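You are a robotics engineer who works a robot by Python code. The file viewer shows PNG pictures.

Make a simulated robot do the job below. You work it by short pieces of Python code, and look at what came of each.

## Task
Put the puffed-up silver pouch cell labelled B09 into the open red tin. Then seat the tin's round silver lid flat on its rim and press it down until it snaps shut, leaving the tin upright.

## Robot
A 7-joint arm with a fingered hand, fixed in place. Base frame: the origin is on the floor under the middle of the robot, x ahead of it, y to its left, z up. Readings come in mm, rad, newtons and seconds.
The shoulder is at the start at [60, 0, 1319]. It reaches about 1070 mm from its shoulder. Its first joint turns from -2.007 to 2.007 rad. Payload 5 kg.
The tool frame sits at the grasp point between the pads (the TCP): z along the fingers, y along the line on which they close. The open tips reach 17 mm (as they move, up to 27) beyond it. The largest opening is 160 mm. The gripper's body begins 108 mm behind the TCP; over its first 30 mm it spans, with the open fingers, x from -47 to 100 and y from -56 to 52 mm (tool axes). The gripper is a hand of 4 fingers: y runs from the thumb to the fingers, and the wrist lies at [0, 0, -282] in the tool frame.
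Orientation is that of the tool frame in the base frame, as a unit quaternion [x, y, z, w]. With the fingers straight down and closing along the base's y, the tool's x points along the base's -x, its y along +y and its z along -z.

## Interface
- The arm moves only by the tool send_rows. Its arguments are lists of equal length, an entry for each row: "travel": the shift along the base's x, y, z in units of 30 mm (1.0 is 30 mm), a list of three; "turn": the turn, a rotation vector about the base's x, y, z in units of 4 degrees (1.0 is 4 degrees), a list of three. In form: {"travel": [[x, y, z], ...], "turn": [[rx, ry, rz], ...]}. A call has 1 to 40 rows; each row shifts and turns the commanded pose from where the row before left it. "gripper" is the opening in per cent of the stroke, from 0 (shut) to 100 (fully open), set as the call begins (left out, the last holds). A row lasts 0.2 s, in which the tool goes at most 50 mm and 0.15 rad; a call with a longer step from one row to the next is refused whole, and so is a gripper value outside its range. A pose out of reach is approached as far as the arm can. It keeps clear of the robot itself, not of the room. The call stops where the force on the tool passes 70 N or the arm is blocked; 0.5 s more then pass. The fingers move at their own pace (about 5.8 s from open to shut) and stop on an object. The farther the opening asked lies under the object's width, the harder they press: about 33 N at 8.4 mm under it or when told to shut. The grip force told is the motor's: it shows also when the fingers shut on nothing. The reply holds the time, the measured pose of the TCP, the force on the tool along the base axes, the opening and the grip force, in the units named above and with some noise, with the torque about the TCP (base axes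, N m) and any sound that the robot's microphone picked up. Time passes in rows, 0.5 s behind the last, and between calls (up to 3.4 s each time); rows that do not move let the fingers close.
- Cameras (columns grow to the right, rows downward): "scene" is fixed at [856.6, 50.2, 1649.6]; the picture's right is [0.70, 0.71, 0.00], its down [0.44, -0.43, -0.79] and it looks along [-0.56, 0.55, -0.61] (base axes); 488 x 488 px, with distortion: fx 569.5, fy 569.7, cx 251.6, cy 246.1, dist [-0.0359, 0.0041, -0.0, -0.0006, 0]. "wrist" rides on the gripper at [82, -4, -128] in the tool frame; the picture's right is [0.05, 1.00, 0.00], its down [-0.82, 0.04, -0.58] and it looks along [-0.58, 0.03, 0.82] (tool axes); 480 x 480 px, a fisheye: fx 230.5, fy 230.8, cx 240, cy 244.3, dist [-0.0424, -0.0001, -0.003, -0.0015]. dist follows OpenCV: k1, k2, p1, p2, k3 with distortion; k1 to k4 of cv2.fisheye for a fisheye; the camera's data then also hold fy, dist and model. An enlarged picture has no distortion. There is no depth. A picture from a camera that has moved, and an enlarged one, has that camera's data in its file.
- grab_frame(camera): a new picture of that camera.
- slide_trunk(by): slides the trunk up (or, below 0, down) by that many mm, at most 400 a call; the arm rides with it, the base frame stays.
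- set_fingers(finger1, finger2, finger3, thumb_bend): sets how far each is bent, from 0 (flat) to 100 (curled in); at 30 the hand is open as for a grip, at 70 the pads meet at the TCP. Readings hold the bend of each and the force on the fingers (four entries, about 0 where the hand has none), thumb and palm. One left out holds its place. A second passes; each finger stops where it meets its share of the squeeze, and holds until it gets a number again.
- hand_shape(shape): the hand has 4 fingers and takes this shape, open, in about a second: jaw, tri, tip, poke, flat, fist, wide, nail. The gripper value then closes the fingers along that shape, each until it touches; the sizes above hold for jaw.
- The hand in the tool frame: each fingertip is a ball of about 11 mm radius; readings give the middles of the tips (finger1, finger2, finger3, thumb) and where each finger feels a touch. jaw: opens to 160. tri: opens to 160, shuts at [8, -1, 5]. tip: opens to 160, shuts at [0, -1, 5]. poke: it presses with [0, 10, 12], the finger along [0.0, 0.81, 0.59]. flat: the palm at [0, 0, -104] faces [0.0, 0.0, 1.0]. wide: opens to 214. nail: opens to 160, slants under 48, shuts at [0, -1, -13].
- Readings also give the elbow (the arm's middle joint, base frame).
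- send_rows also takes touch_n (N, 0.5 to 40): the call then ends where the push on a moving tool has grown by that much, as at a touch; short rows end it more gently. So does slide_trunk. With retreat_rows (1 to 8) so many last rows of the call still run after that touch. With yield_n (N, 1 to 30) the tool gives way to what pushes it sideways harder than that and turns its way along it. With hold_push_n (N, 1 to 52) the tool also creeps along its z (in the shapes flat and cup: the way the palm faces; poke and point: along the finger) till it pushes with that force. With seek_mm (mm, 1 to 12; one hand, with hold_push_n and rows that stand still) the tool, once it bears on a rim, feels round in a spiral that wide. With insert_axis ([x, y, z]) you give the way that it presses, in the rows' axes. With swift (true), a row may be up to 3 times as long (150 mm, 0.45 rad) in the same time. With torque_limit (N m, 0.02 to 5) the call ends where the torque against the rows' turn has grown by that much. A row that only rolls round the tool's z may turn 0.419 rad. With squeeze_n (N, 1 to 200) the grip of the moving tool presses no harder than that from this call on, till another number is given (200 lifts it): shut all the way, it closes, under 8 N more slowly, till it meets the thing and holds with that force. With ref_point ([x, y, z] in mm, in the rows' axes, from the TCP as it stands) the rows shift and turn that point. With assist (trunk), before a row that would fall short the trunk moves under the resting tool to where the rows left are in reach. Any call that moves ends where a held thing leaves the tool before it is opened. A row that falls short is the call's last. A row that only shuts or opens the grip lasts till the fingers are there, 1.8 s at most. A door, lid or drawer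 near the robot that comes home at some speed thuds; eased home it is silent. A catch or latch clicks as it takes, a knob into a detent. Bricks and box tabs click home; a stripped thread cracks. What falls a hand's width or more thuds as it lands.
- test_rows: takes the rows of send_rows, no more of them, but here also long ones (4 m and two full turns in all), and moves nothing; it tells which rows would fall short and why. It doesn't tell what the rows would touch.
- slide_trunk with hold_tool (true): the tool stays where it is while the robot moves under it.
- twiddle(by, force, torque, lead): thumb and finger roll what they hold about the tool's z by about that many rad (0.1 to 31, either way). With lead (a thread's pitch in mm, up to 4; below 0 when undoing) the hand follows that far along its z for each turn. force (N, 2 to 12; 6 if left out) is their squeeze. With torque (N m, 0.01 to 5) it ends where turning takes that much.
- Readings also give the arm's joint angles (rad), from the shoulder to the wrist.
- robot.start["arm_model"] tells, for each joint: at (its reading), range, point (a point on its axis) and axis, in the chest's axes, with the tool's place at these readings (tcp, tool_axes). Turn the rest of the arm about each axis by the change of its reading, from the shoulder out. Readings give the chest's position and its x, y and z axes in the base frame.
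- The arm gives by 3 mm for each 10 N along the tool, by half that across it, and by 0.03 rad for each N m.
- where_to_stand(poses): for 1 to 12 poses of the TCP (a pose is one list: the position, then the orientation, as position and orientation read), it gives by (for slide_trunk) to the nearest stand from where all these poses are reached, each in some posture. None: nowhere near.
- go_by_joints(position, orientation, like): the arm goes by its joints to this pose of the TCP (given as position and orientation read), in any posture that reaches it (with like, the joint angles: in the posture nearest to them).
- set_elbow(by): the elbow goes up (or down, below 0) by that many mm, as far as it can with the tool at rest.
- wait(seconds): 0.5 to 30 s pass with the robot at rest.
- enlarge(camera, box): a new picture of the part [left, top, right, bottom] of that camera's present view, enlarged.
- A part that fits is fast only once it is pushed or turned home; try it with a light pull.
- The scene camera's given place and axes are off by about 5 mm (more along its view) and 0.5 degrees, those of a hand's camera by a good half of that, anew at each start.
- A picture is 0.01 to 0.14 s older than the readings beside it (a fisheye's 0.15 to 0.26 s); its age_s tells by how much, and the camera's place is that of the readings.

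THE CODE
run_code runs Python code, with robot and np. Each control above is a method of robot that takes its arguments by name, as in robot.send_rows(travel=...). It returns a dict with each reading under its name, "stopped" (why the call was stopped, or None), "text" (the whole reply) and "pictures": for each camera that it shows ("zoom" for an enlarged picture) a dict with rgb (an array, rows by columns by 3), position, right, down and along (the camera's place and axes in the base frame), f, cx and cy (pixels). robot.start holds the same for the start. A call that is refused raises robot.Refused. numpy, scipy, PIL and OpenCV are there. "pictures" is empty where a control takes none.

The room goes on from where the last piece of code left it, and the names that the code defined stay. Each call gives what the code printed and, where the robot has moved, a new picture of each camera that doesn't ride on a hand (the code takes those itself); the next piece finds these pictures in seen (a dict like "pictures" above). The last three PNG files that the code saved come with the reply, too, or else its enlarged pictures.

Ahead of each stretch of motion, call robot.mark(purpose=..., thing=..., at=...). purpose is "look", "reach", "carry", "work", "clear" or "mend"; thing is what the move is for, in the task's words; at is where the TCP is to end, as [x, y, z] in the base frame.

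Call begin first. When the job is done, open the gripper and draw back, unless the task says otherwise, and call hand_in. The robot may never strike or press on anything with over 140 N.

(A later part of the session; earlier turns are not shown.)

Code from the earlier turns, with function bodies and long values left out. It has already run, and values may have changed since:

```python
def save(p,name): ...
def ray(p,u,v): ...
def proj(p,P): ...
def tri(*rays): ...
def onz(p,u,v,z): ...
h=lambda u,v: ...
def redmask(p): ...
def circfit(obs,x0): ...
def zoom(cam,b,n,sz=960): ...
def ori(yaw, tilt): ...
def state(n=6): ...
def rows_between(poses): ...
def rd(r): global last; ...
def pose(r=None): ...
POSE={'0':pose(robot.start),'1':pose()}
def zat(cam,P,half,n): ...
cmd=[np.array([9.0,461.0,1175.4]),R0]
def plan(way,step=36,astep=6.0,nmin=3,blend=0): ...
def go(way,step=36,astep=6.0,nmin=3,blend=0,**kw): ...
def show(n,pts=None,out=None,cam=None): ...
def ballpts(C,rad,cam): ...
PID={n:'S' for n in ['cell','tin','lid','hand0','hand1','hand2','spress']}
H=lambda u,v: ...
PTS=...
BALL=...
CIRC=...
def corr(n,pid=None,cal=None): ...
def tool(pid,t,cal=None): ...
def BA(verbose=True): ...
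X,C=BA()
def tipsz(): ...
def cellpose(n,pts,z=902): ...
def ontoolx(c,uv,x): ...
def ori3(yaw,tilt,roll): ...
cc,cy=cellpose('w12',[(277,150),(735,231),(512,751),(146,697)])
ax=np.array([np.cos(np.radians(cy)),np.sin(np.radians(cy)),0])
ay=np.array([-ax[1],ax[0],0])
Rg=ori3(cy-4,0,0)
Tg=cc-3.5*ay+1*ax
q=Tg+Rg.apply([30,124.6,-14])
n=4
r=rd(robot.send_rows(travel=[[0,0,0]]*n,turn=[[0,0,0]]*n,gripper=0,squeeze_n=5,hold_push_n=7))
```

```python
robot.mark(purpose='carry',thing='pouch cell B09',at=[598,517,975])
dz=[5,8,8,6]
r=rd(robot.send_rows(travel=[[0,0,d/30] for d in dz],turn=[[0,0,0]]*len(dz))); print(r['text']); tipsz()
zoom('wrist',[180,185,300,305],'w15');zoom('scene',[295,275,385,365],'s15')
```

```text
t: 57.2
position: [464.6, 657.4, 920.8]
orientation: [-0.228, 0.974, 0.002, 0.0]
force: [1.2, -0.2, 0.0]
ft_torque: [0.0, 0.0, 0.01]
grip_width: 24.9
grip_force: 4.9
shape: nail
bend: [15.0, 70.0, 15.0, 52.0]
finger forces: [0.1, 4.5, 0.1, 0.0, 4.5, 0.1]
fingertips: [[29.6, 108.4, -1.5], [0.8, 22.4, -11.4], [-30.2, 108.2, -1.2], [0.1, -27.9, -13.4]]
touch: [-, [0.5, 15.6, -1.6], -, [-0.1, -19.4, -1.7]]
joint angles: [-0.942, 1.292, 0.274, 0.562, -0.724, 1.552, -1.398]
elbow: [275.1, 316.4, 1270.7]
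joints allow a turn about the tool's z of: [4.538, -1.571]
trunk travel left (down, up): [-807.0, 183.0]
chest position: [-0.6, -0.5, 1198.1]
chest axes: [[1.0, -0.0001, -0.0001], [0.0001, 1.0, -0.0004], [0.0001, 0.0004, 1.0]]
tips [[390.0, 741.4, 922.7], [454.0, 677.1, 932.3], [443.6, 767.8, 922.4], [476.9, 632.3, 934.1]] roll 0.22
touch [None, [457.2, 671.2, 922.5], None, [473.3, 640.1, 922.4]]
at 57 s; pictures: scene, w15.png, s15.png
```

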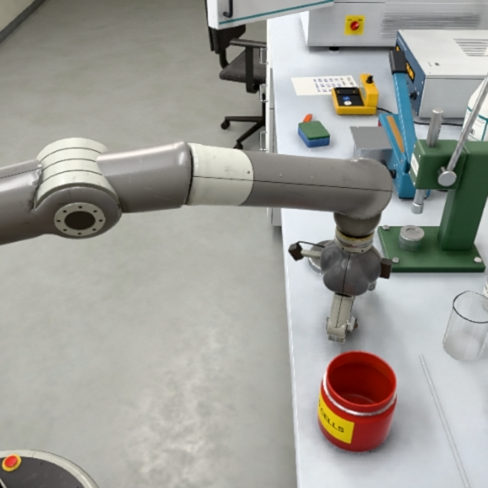

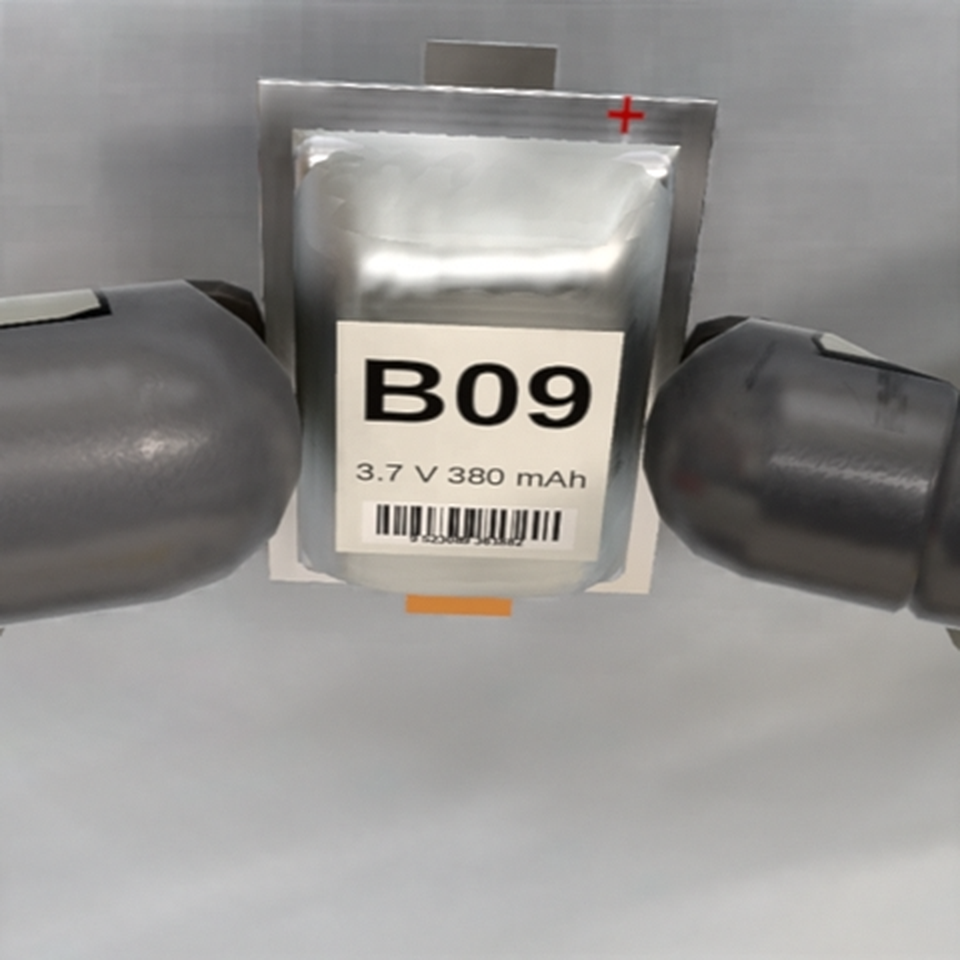

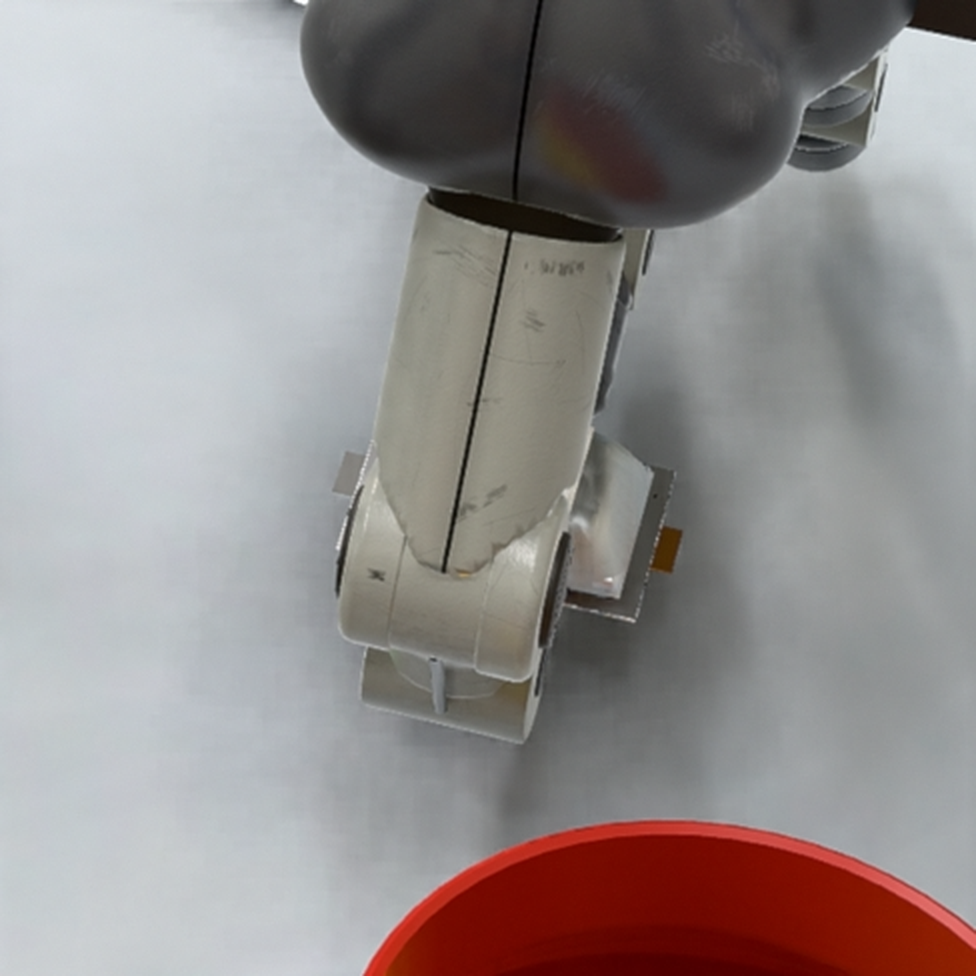

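```python
cmd[0],cmd[1]=pose(); cmd[1]=ori3(26.4,0,0.1)
Rt=cmd[1]; Tt=np.r_[C['rim'][:2],1009.0]+Rt.apply([0,2.5,0])
robot.mark(purpose='carry',thing='pouch cell B09',at=Tt.round().tolist())
r=go([([482,639,1030],Rt),([585,531,1040],Rt),(Tt,Rt)],step=15,blend=30); tipsz()
POSE['16']=pose()
zoom('wrist',[135,130,345,340],'w16');zoom('scene',[295,320,425,450],'s16')
```

```text
None
t: 62.7
position: [596.5, 518.1, 1010.2]
orientation: [-0.228, 0.974, 0.002, 0.0]
force: [-1.5, -0.5, -0.5]
ft_torque: [-0.01, 0.01, 0.03]
grip_width: 25.0
grip_force: 4.8
shape: nail
bend: [15.0, 70.0, 23.0, 52.0]
finger forces: [0.0, 4.8, 0.0, 0.0, 4.8, 0.0]
fingertips: [[29.6, 108.4, -1.5], [-0.1, 21.8, -12.5], [-29.6, 100.7, 1.7], [0.1, -27.9, -13.4]]
touch: [-, [-0.1, 14.5, -1.8], -, [-0.1, -19.3, -2.4]]
joint angles: [-0.665, 1.065, 0.26, 0.782, -0.693, 1.567, -1.642]
elbow: [333.6, 227.5, 1353.4]
joints allow a turn about the tool's z of: [5.061, -1.396]
trunk travel left (down, up): [-807.0, 183.0]
chest position: [-0.6, -0.6, 1198.2]
chest axes: [[1.0, 0.0, -0.0001], [0.0, 1.0, -0.0003], [0.0001, 0.0003, 1.0]]
cmd [ 596.9  518.9 1009. ] rot err deg [ 0.13  0.01 -0.05]
tips [[521.9, 602.1, 1012.1], [586.9, 537.6, 1022.8], [578.3, 621.5, 1008.9], [608.8, 493.0, 1023.5]] roll 0.22
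touch [None, [590.2, 531.1, 1012.1], None, [605.2, 500.8, 1012.5]]
at 63 s; pictures: scene, w16.png, s16.png
```

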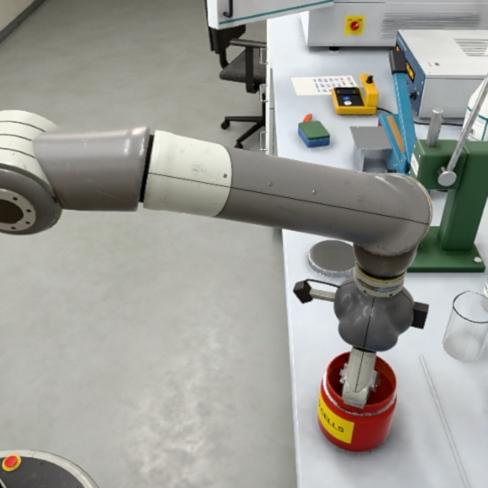

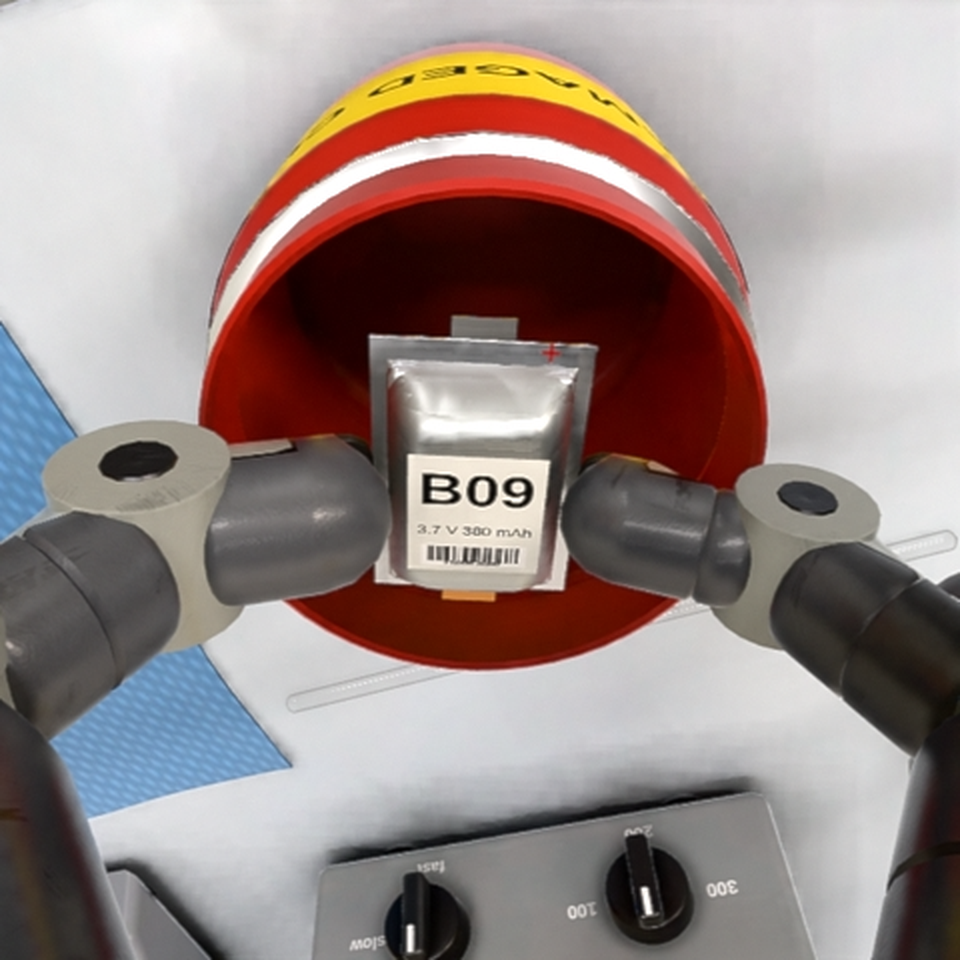

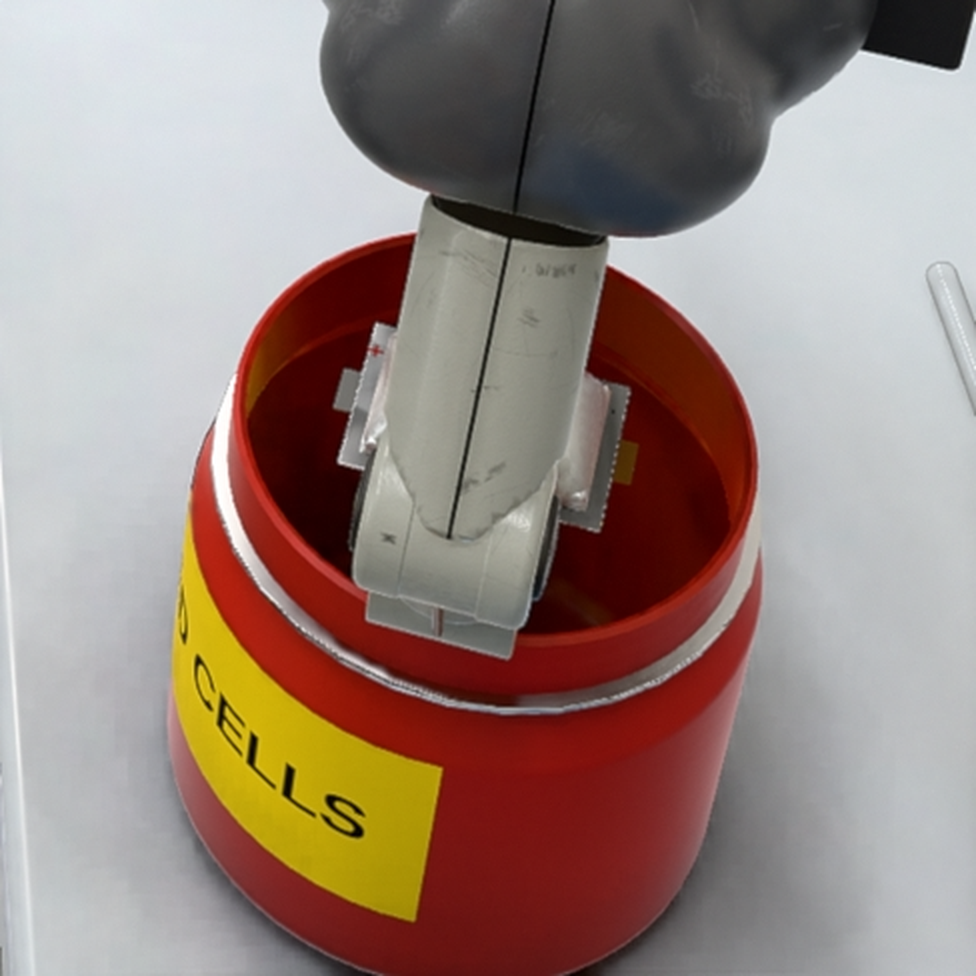

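```python
r=rd(robot.send_rows(travel=[[0,0,-4/30],[0,0,0],[0,0,0],[0,0,0]],turn=[[0,0,0]]*4,gripper=25)); print(r['text']); cmd[0]=cmd[0]+[0,0,-4]
POSE['17']=pose()
zoom('wrist',[135,130,345,340],'w17');zoom('scene',[295,330,425,460],'s17')
```

```text
t: 64.0
position: [597.9, 519.2, 1005.9]
orientation: [-0.228, 0.974, 0.002, 0.0]
force: [0.3, -0.2, -0.3]
mean force: [-0.2, 0.02, -0.04]
ft_torque: [0.01, 0.02, -0.02]
grip_width: 38.1
grip_force: 0.0
shape: nail
bend: [8.0, 65.0, 3.0, 50.0]
finger forces: [0.0, 0.1, 0.1, 0.0, 0.0, 0.1]
fingertips: [[29.4, 117.1, -8.0], [-0.6, 29.9, -11.1], [-29.3, 122.9, -12.9], [-0.4, -33.7, -13.2]]
joint angles: [-0.667, 1.07, 0.26, 0.78, -0.691, 1.56, -1.639]
elbow: [334.9, 229.2, 1353.0]
joints allow a turn about the tool's z of: [5.061, -1.396]
trunk travel left (down, up): [-807.0, 183.0]
chest position: [-0.6, -0.6, 1198.2]
chest axes: [[1.0, 0.0, -0.0001], [0.0, 1.0, -0.0003], [0.0001, 0.0003, 1.0]]
at 64 s; pictures: scene, w17.png, s17.png
```

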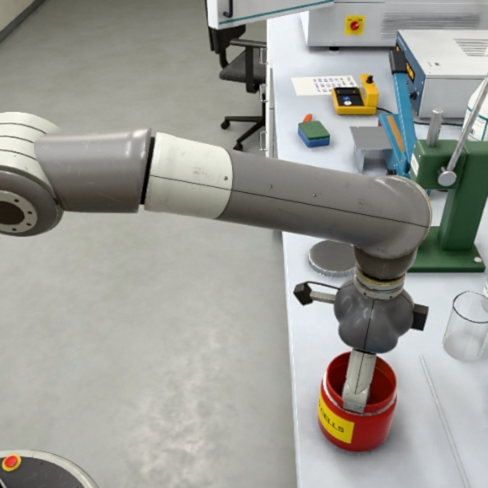

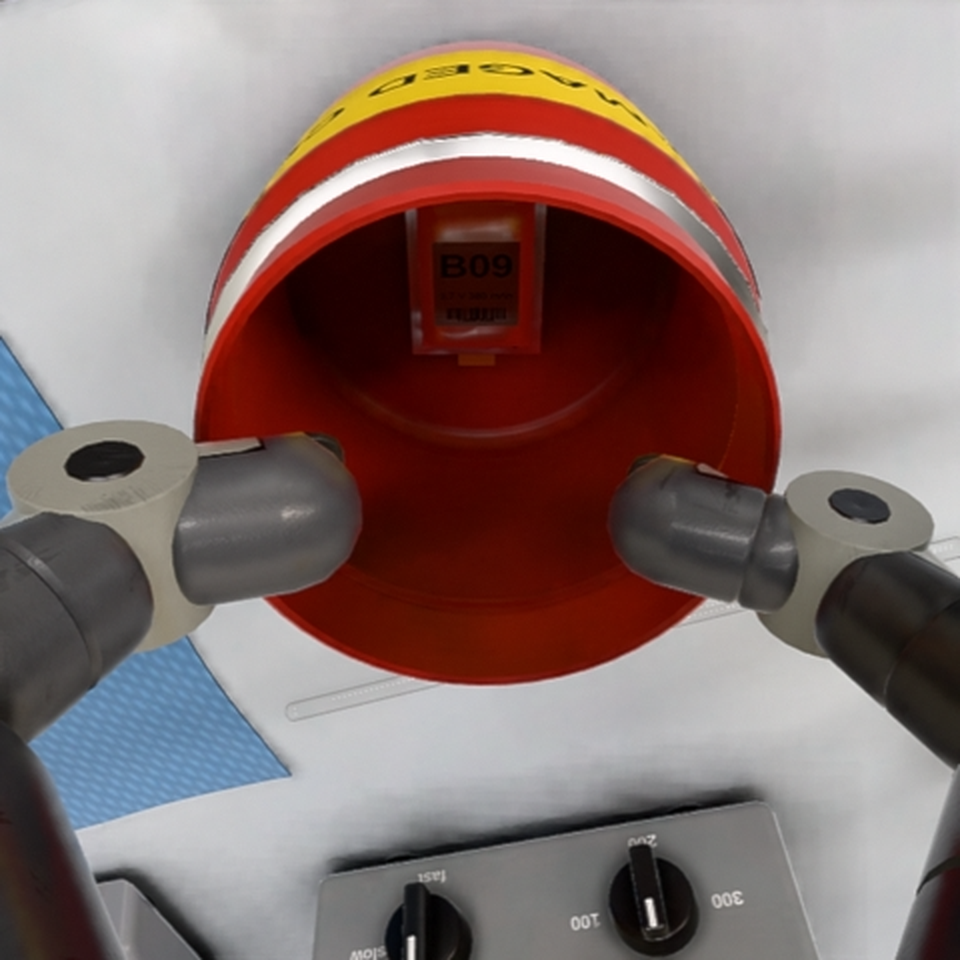

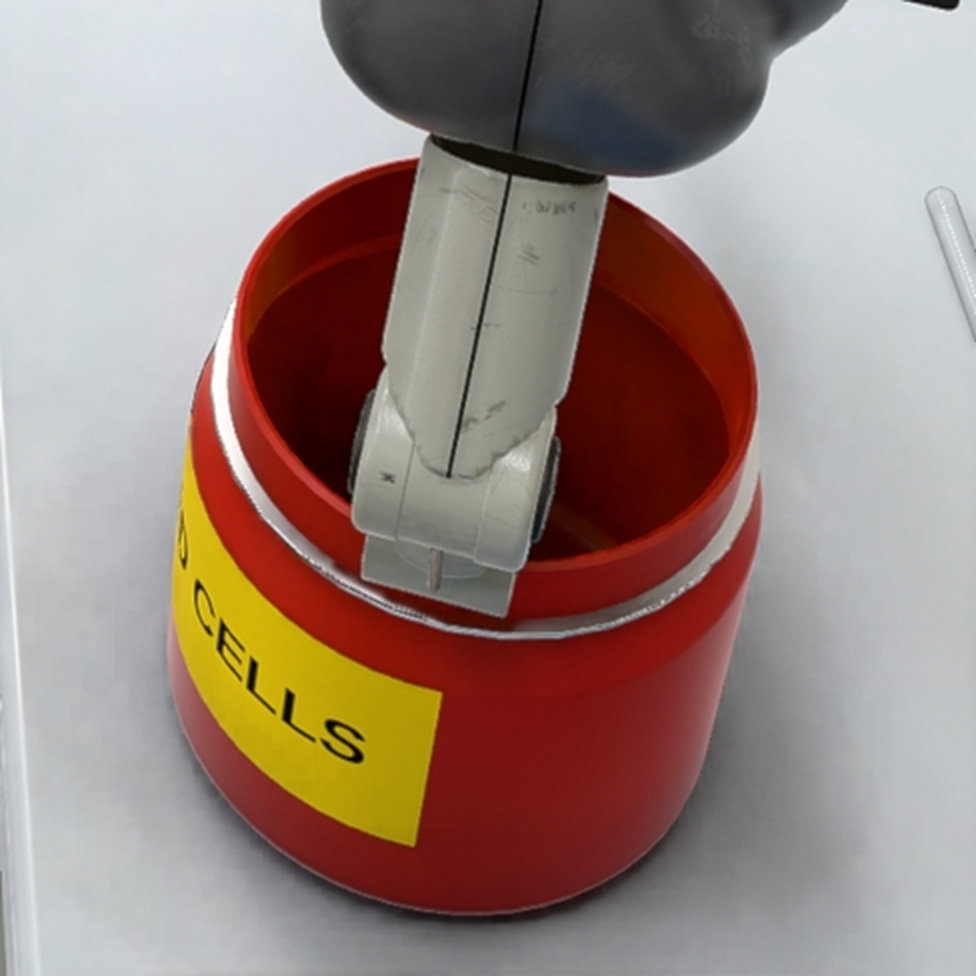

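```python
Rl=ori3(70,15.5,0); al=np.array([np.cos(np.radians(70)),np.sin(np.radians(70)),0])
Tl=np.r_[C['lid'][:2],914.0]-Rl.apply([0,-0.5,5])
robot.mark(purpose='reach',thing="tin's round silver lid",at=Tl.round().tolist())
r=go([(cmd[0]+[-6,6,50],cmd[1]),([480,640,1050],ori3(45,6,0)),(Tl-Rl.apply([0,0,55]),Rl)],step=32,blend=25,gripper=30); tipsz()
r=rd(robot.hand_shape(shape='tip')); print(r['text'])
POSE['18']=pose()
zoom('wrist',[150,120,330,300],'w18');zoom('scene',[298,340,418,460],'s18tin');zoom('scene',[285,205,385,305],'s18')
```

```text
None
t: 68.1
position: [327.1, 782.2, 971.8]
orientation: [-0.566, 0.814, 0.076, 0.108]
force: [-1.0, 0.1, 0.2]
ft_torque: [0.01, -0.02, 0.02]
grip_width: 48.9
grip_force: 0.0
shape: nail
bend: [2.0, 62.0, 1.0, 46.0]
finger forces: [0.0, 0.0, 0.0, 0.0, 0.0, 0.0]
fingertips: [[30.5, 124.4, -15.3], [-0.3, 33.6, -10.4], [-30.0, 125.4, -14.8], [-0.2, -36.9, -14.8]]
joint angles: [-1.1, 1.155, 0.398, 0.757, -0.757, 1.197, -1.714]
elbow: [215.5, 335.8, 1324.3]
joints allow a turn about the tool's z of: [5.061, -1.396]
trunk travel left (down, up): [-807.0, 183.0]
chest position: [-0.7, -0.5, 1198.2]
chest axes: [[1.0, 0.0, 0.0], [0.0, 1.0, -0.0004], [0.0, 0.0004, 1.0]]
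cmd [326.3 783.6 971.8] rot err deg [-0.28  0.19 -0.36]
tips [[198.8, 794.1, 978.8], [294.8, 791.6, 982.0], [218.3, 849.3, 994.1], [360.4, 765.9, 986.1]] roll 0.08
t: 69.0
position: [327.2, 782.4, 971.7]
orientation: [-0.566, 0.813, 0.077, 0.107]
force: [0.6, -0.5, -0.1]
ft_torque: [-0.02, -0.03, 0.01]
grip_width: 160.0
grip_force: 0.2
shape: tip
bend: [2.0, 30.0, 1.0, 32.0]
finger forces: [0.1, 0.0, 0.0, 0.0, 0.0, 0.0]
fingertips: [[30.5, 124.4, -15.3], [0.4, 90.9, 6.1], [-30.0, 125.4, -14.8], [0.4, -89.3, 4.8]]
joint angles: [-1.1, 1.155, 0.398, 0.756, -0.757, 1.199, -1.716]
elbow: [215.5, 335.8, 1324.3]
trunk travel left (down, up): [-807.0, 183.0]
chest position: [-0.7, -0.5, 1198.2]
chest axes: [[1.0, 0.0, 0.0], [0.0, 1.0, -0.0003], [0.0, 0.0003, 1.0]]
at 69 s; pictures: scene, w18.png, s18tin.png, s18.png
```

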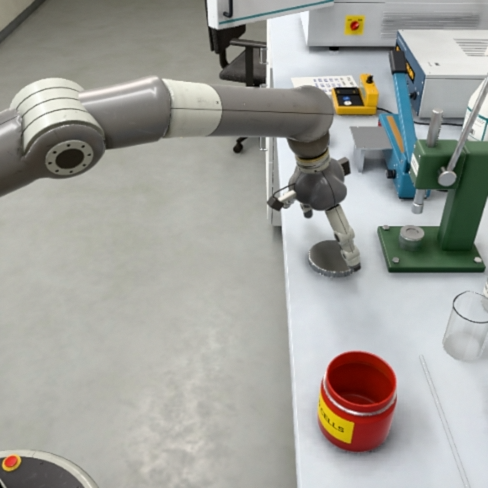

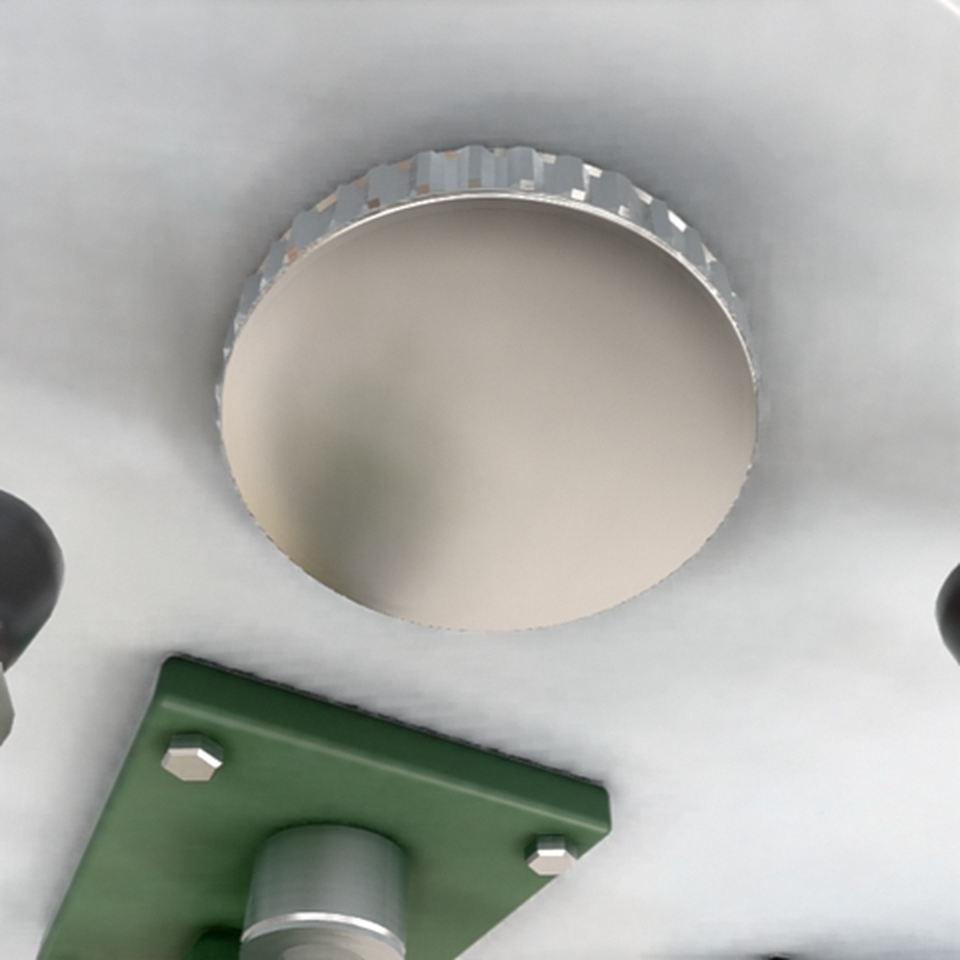

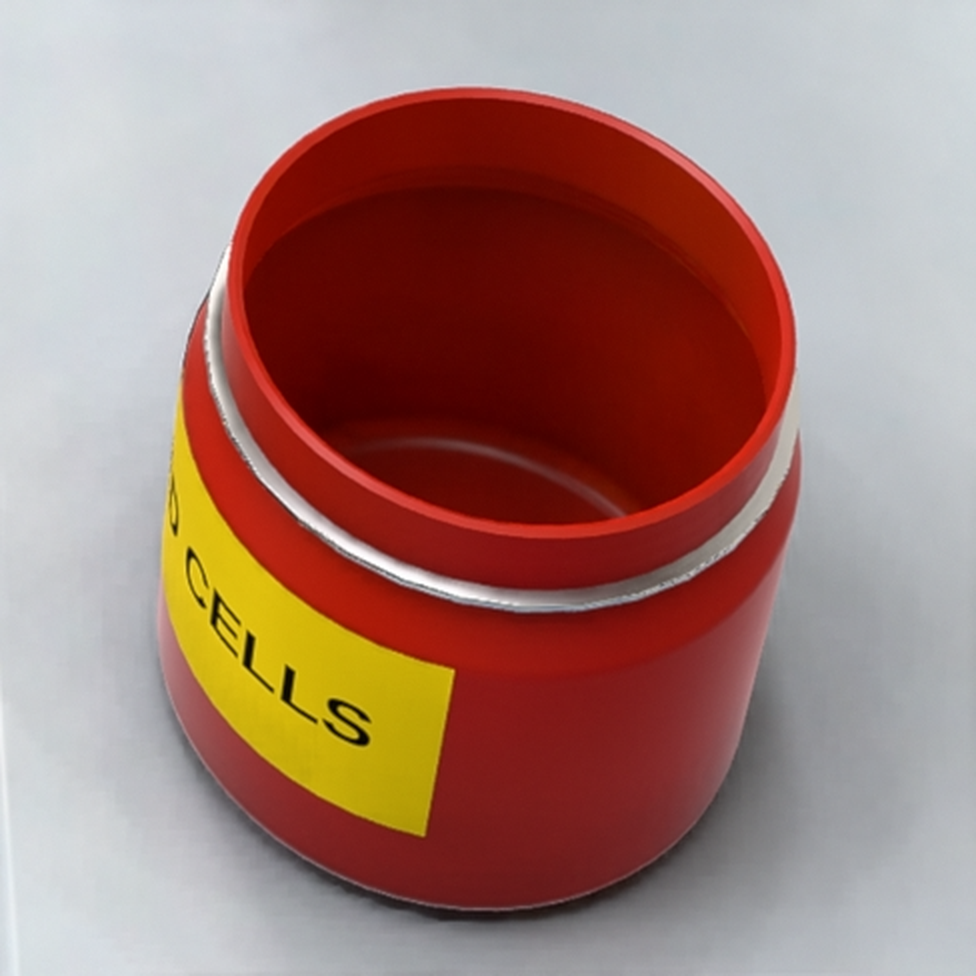

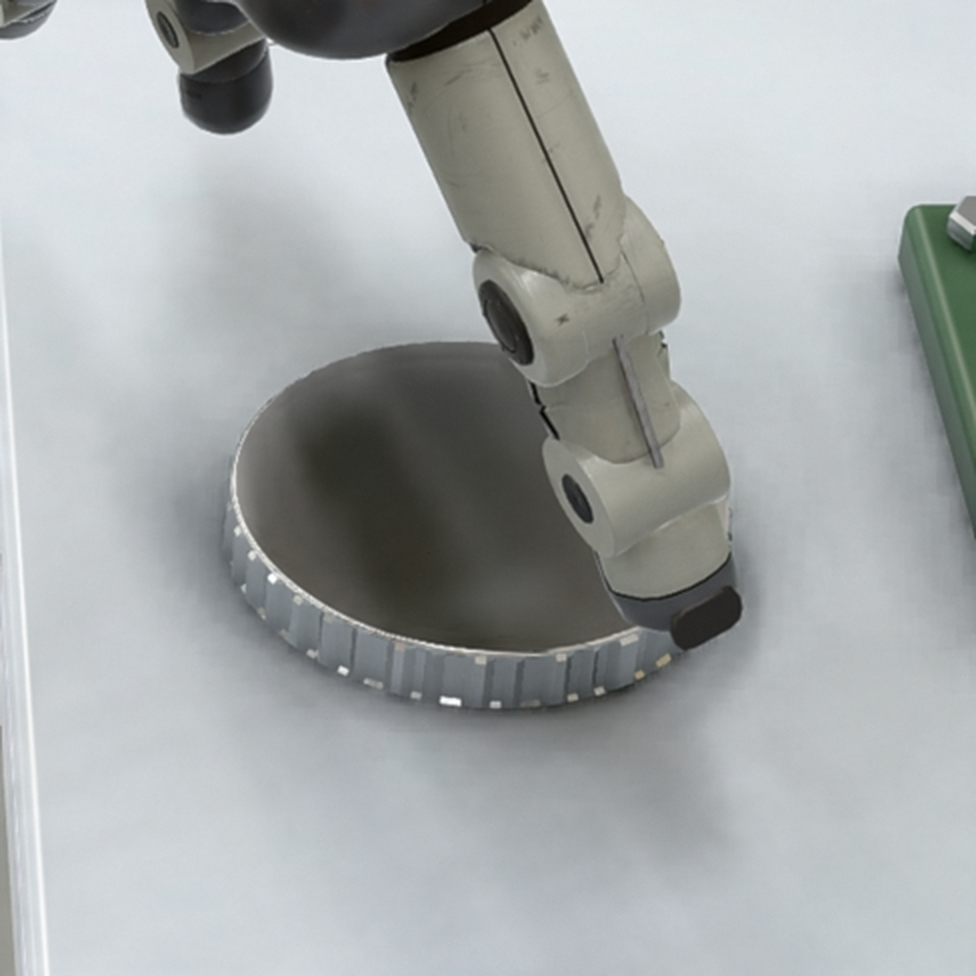

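```python
from scipy.ndimage import map_coordinates, gaussian_filter
PID.update(w16='16',w17='17',w18='18',w13b='13',s18='S',s18tin='S',s16='S',w3='3')
CIRC['rim']['x0']=list(C['rim']); CIRC['lid']['x0']=list(C['lid'])
CIRC['rim']['obs']=dict(s18tin=[(228,290),(245,208),(320,126),(400,95),(470,87),(600,113),(720,188),(780,275),(795,345),(775,432),(700,510),(560,538),(440,513),(320,448),(255,370)],
 wtin=CIRC['rim']['obs']['wtin'],
 w17=[(194,425),(216,330),(300,234),(400,193),(490,184),(600,204),(700,264),(765,360),(782,450),(700,607),(600,667),(490,685),(380,668),(290,618)],
 w16=[(199,415),(222,320),(300,229),(400,187),(490,178),(600,200),(700,267),(755,355),(768,430),(670,610),(580,656),(480,668),(380,652),(300,614)])
CIRC['lid']['obs']['w18']=[(221,410),(238,332),(300,254),(400,202),(490,191),(600,208),(700,270),(748,350),(759,415),(738,497),(680,569),(590,618),(490,631),(390,615),(300,567),(242,497)]
PTS['bolt']['w18']=(192,764)
PTS['plus']['w3']=(618,182); PTS['c1']['w3']=(340,160); PTS['c2']['w3']=(689,173); PTS['l1']['w3']=(608,342); PTS['l2']['w3']=(587,436)
PTS['hplus']=dict(w16=(551,353),s16=(376,351)); PTS['hc3']=dict(w16=(566,591),s16=(630,386)); PTS['hc4']=dict(w16=(373,583),s16=(601,532)); PTS['hc1']=dict(w16=(369,335),s16=(338,463))
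BALL.append(('s18','18',[0,90.5,6.2],(226,87)))
X,C=BA()
```

```text
c1 w1cell [0.3 0.7]
bolt w2press [0.3 1. ]
ball hand0 [-0.2 -0.5]
ball hand0 [ 0.5 -0.1]
ball hand0 [-0. -0.]
ball hand0 [ 0.5 -0.2]
ball hand1 [-0.3 -0.3]
ball hand1 [0.1 0.9]
ball hand1 [-0.4  0.8]
ball hand2 [0.1 0.7]
ball hand2 [-1.2  0.5]
ball spress [-0.5 -0.2]
ball w2tips [-0.2  0.5]
ball w2tips [0.9 1.5]
ball s18 [-0.1  0.7]
rim s18tin [-0.2 -0.4 -0.2 -0.3 -0.1 -0.5 -0.5 -0.3 -0.2  0.3  1.1 -0.2 -1.6 -1.2
 -0.9]
rim wtin [ 0.1  0.9  1.1  0.3 -0.4 -0.3 -0.1  0.5  1.3  0.6 -0.5 -0.9]
rim w17 [ 0.1  0.7  0.9  0.3 -0.1 -0.2 -0.1  0.   1.   0.8  0.8  0.1 -0.1 -0.6]
rim w16 [ 0.2  0.7  0.9  0.3 -0.1 -0.3 -0.5 -0.5 -0.2 -0.1 -0.1 -0.9 -0.6  0.2]
lid lid [-0.2 -0.5 -0.5 -0.6 -0.7 -1.3 -0.   0.  -0.8 -0.2  0.1 -0.2 -0.3]
lid w2press [ 0.2  0.2  0.2  0.  -0.1 -0.1 -0.  -0.1  0.4]
lid w18 [ 0.   0.1  0.1  0.2 -0.   0.4  0.5  0.1  0.2  0.3  0.7  1.1  0.2  0.1
  0.2  0.2]
cost 75.36330839182928
S [-2.49 -4.34  0.3  -0.72  0.01  0.16]
W [-1.27  2.03 -1.89 -0.37  0.05  0.12]
0 [ 0.31 -0.21  0.05  0.07 -0.16  0.09]
1 [ 0.02  0.42  0.58  0.01  0.03 -0.04]
2 [-1.55  0.11 -0.26  0.01  0.11 -0.03]
3 [ 0.79  0.02  0.59 -0.   -0.    0.  ]
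13 [-0. -0.  0. -0.  0. -0.]
16 [-0.29  0.09 -0.01  0.01 -0.01 -0.  ]
17 [ 0.53 -0.35 -0.58 -0.02 -0.    0.  ]
18 [ 0.27 -0.08 -0.42 -0.03 -0.01  0.01]
plus [530.8 714.  902.9] [0.5 0.6 0.7]
c1 [546.6 689.9 902.3] [0.5 0.5 0.6]
c2 [525.8 719.5 902.1] [0.5 0.6 0.7]
c3 [565.1 747.7 902.7] [0.5 0.6 0.7]
l1 [540.5 721.2 914.9] [0.5 0.6 0.6]
l2 [558.2 734.1 915.1] [0.5 0.6 0.6]
bolt [433.9 864.6 926.7] [0.5 0.9 0.8]
ta [556.2 553.3 927.8] [1.7 0.6 1.4]
tb [556.7 553.2 977.6] [1.6 0.6 1.2]
b250 [606.4 762.7 977.3] [2.2 1.4 1.3]
b50 [605.1 762.1 918.7] [2.1 1.4 1.6]
hplus [ 570.7  514.9 1013.3] [0.5 0.7 1. ]
hc3 [ 610.   542.6 1013.8] [0.5 0.7 0.9]
hc4 [ 626.2  510.3 1013.8] [0.6 0.6 0.8]
hc1 [ 582.1  488.8 1013.1] [0.5 0.6 0.9]
rim [ 596.4  517.7 1010.4   49.1] [0.4 0.5 0.6 0.1]
lid [331.9 798.1 915.8  52. ] [0.5 0.8 0.7 0.2]
at 69 s; pictures: none, as the robot has not moved
```

```python
Tl=np.r_[C['lid'][:2],913.0]-Rl.apply([0,-0.5,5]); print(Tl)
r=go([(Tl,Rl)],step=10,gripper=75,touch_n=3); tipsz()
POSE['19']=pose()
zoom('wrist',[130,125,350,345],'w19');zoom('scene',[280,205,390,315],'s19')
```

```text
[330.94513914 796.99513722 917.81815227]
None
t: 71.6
position: [330.5, 796.8, 918.6]
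orientation: [-0.566, 0.813, 0.077, 0.107]
force: [0.6, -0.1, 1.1]
ft_torque: [0.02, 0.1, 0.03]
grip_width: 120.6
grip_force: 0.1
shape: tip
bend: [3.0, 40.0, 2.0, 40.0]
finger forces: [0.0, 1.5, 0.0, 0.0, 0.1, 0.1]
fingertips: [[30.4, 121.1, -12.7], [-0.5, 70.9, 7.2], [-30.3, 123.9, -14.8], [-0.2, -72.7, 4.0]]
touch: [-, [6.0, 74.9, 18.3], -, -]
joint angles: [-1.129, 1.292, 0.389, 0.616, -0.759, 1.192, -1.737]
elbow: [211.2, 351.6, 1272.0]
joints allow a turn about the tool's z of: [5.061, -1.222]
trunk travel left (down, up): [-807.0, 183.0]
chest position: [-0.8, -0.6, 1198.2]
chest axes: [[1.0, 0.0, 0.0001], [0.0, 1.0, -0.0003], [-0.0001, 0.0003, 1.0]]
cmd [330.9 797.  917.8] rot err deg [-0.24  0.34 -0.28]
tips [[205.6, 808.1, 923.4], [264.8, 823.6, 912.1], [223.2, 863.5, 941.3], [399.1, 772.8, 914.5]] roll 0.23
touch [None, [259.8, 821.8, 899.7], None, None]
at 72 s; pictures: scene, w19.png, s19.png
```

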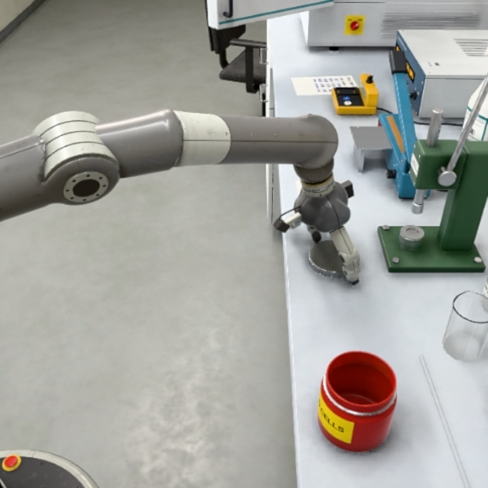

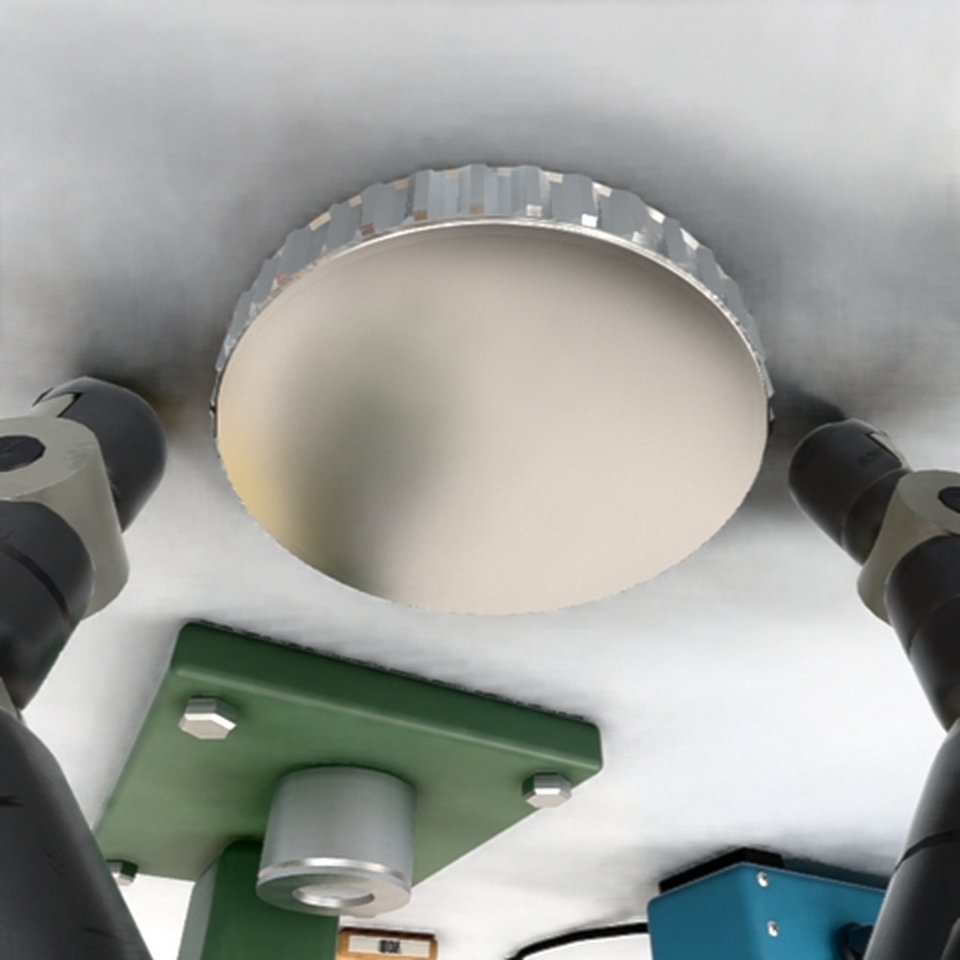

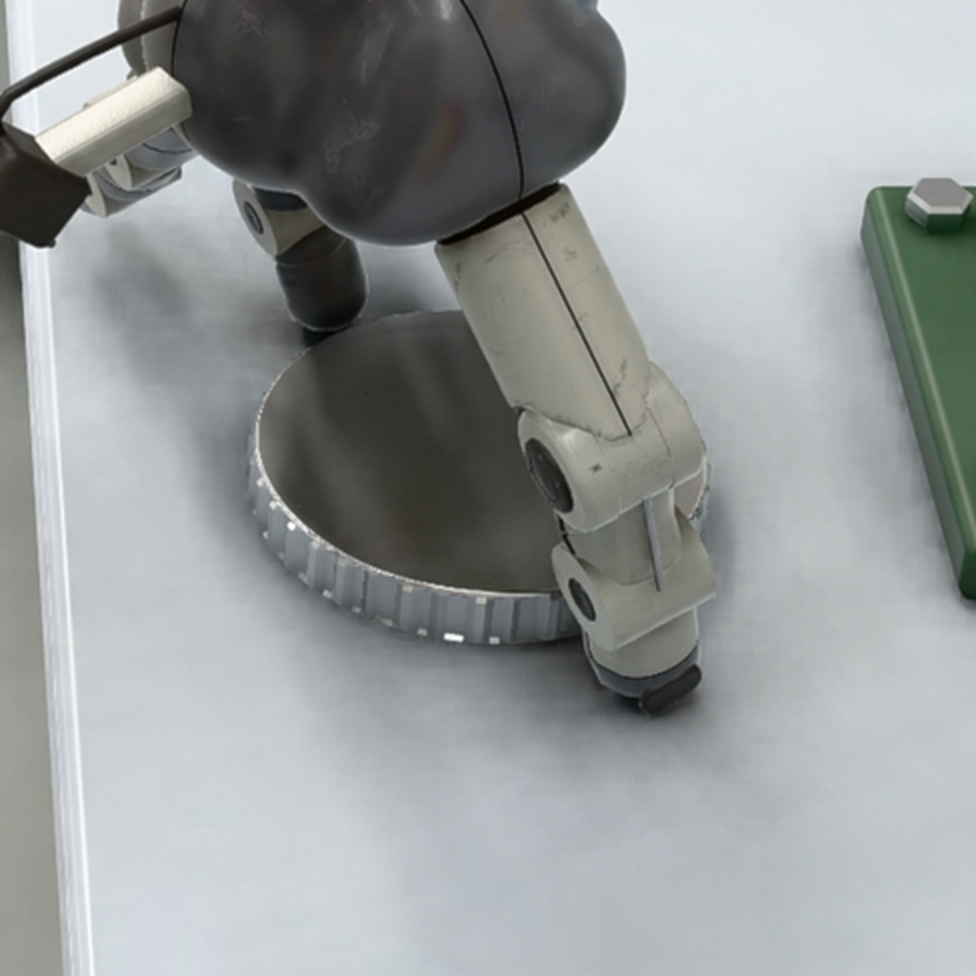

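```python
n=5
r=rd(robot.send_rows(travel=[[0,0,0]]*n,turn=[[0,0,0]]*n,gripper=0,squeeze_n=7)); print(r['text']); tipsz()
zoom('wrist',[130,125,350,345],'w20')
```

```text
t: 74.3
position: [330.6, 796.7, 918.6]
orientation: [-0.566, 0.814, 0.078, 0.107]
force: [-0.5, 0.4, 2.0]
mean force: [-0.26, 0.02, 1.6]
ft_torque: [0.04, 0.1, 0.0]
grip_width: 98.8
grip_force: 7.0
shape: tip
bend: [17.0, 46.0, 25.0, 45.0]
finger forces: [0.0, 8.6, 0.0, 0.0, 6.5, 0.1]
fingertips: [[30.5, 107.0, -0.7], [-0.3, 59.9, 6.9], [-29.6, 97.0, 3.1], [0.6, -64.0, 3.5]]
touch: [-, [2.5, 53.1, 9.8], -, [-1.2, -53.7, 6.8]]
joint angles: [-1.127, 1.292, 0.391, 0.618, -0.757, 1.19, -1.737]
elbow: [211.8, 350.3, 1267.3]
joints allow a turn about the tool's z of: [5.061, -1.222]
trunk travel left (down, up): [-807.0, 183.0]
chest position: [-0.7, -0.6, 1198.2]
chest axes: [[1.0, 0.0, 0.0], [0.0, 1.0, -0.0002], [0.0, 0.0002, 1.0]]
tips [[219.9, 806.1, 911.9], [275.1, 819.5, 912.4], [249.9, 857.9, 923.9], [390.7, 774.8, 914.7]] roll 0.34
touch [None, [280.8, 815.3, 908.8], None, [381.9, 780.8, 912.0]]
at 74 s; pictures: scene, w20.png
```

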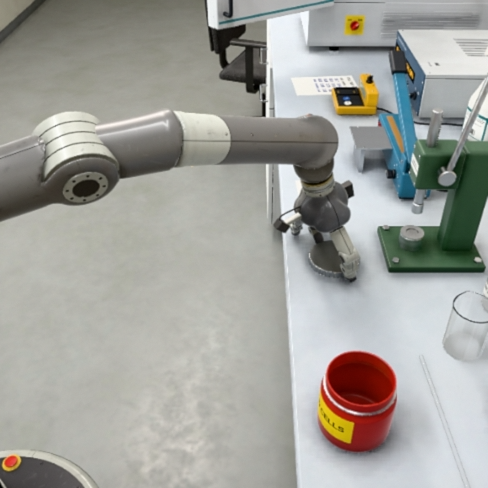

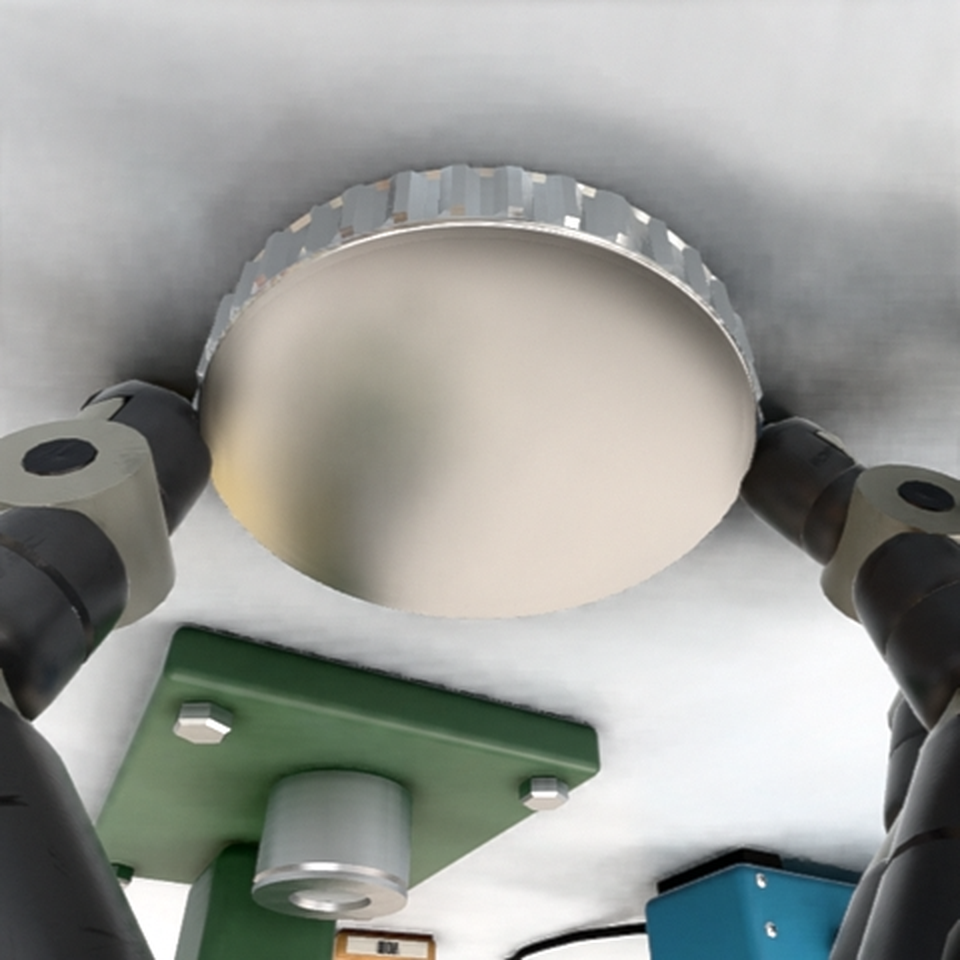

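```python
POSE['20']=pose()
robot.mark(purpose='carry',thing="tin's round silver lid",at=[596,517,1020])
r=go([(cmd[0]+[0,0,22],cmd[1])],step=7); tipsz()
POSE['21']=pose()
zoom('wrist',[130,125,350,345],'w21');zoom('scene',[280,195,390,305],'s21')
```

```text
None
t: 75.8
position: [331.4, 795.3, 940.9]
orientation: [-0.566, 0.813, 0.076, 0.108]
force: [0.6, -0.2, -0.2]
ft_torque: [0.0, -0.01, 0.03]
grip_width: 111.6
grip_force: 7.0
shape: tip
bend: [26.0, 46.0, 28.0, 40.0]
finger forces: [0.0, 6.5, 0.0, 0.0, 6.4, 0.0]
fingertips: [[29.4, 96.2, 3.8], [-0.3, 59.9, 6.9], [-29.3, 94.1, 4.7], [0.0, -65.3, 4.4]]
touch: [-, [-0.3, 50.2, 7.5], -, [-1.4, -54.9, 5.9]]
joint angles: [-1.127, 1.26, 0.387, 0.62, -0.759, 1.222, -1.751]
elbow: [209.7, 348.4, 1283.5]
joints allow a turn about the tool's z of: [5.061, -1.222]
trunk travel left (down, up): [-807.0, 183.0]
chest position: [-0.6, -0.5, 1198.2]
chest axes: [[1.0, 0.0, 0.0], [0.0, 1.0, -0.0003], [0.0, 0.0003, 1.0]]
cmd [330.9 797.  939.8] rot err deg [-0.27  0.18 -0.3 ]
tips [[231.7, 803.0, 929.7], [275.9, 818.1, 934.4], [253.4, 855.6, 944.2], [393.0, 773.7, 936.6]] roll 0.08
touch [None, [285.1, 814.8, 933.8], None, [383.9, 779.0, 935.5]]
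at 76 s; pictures: scene, w21.png, s21.png
```

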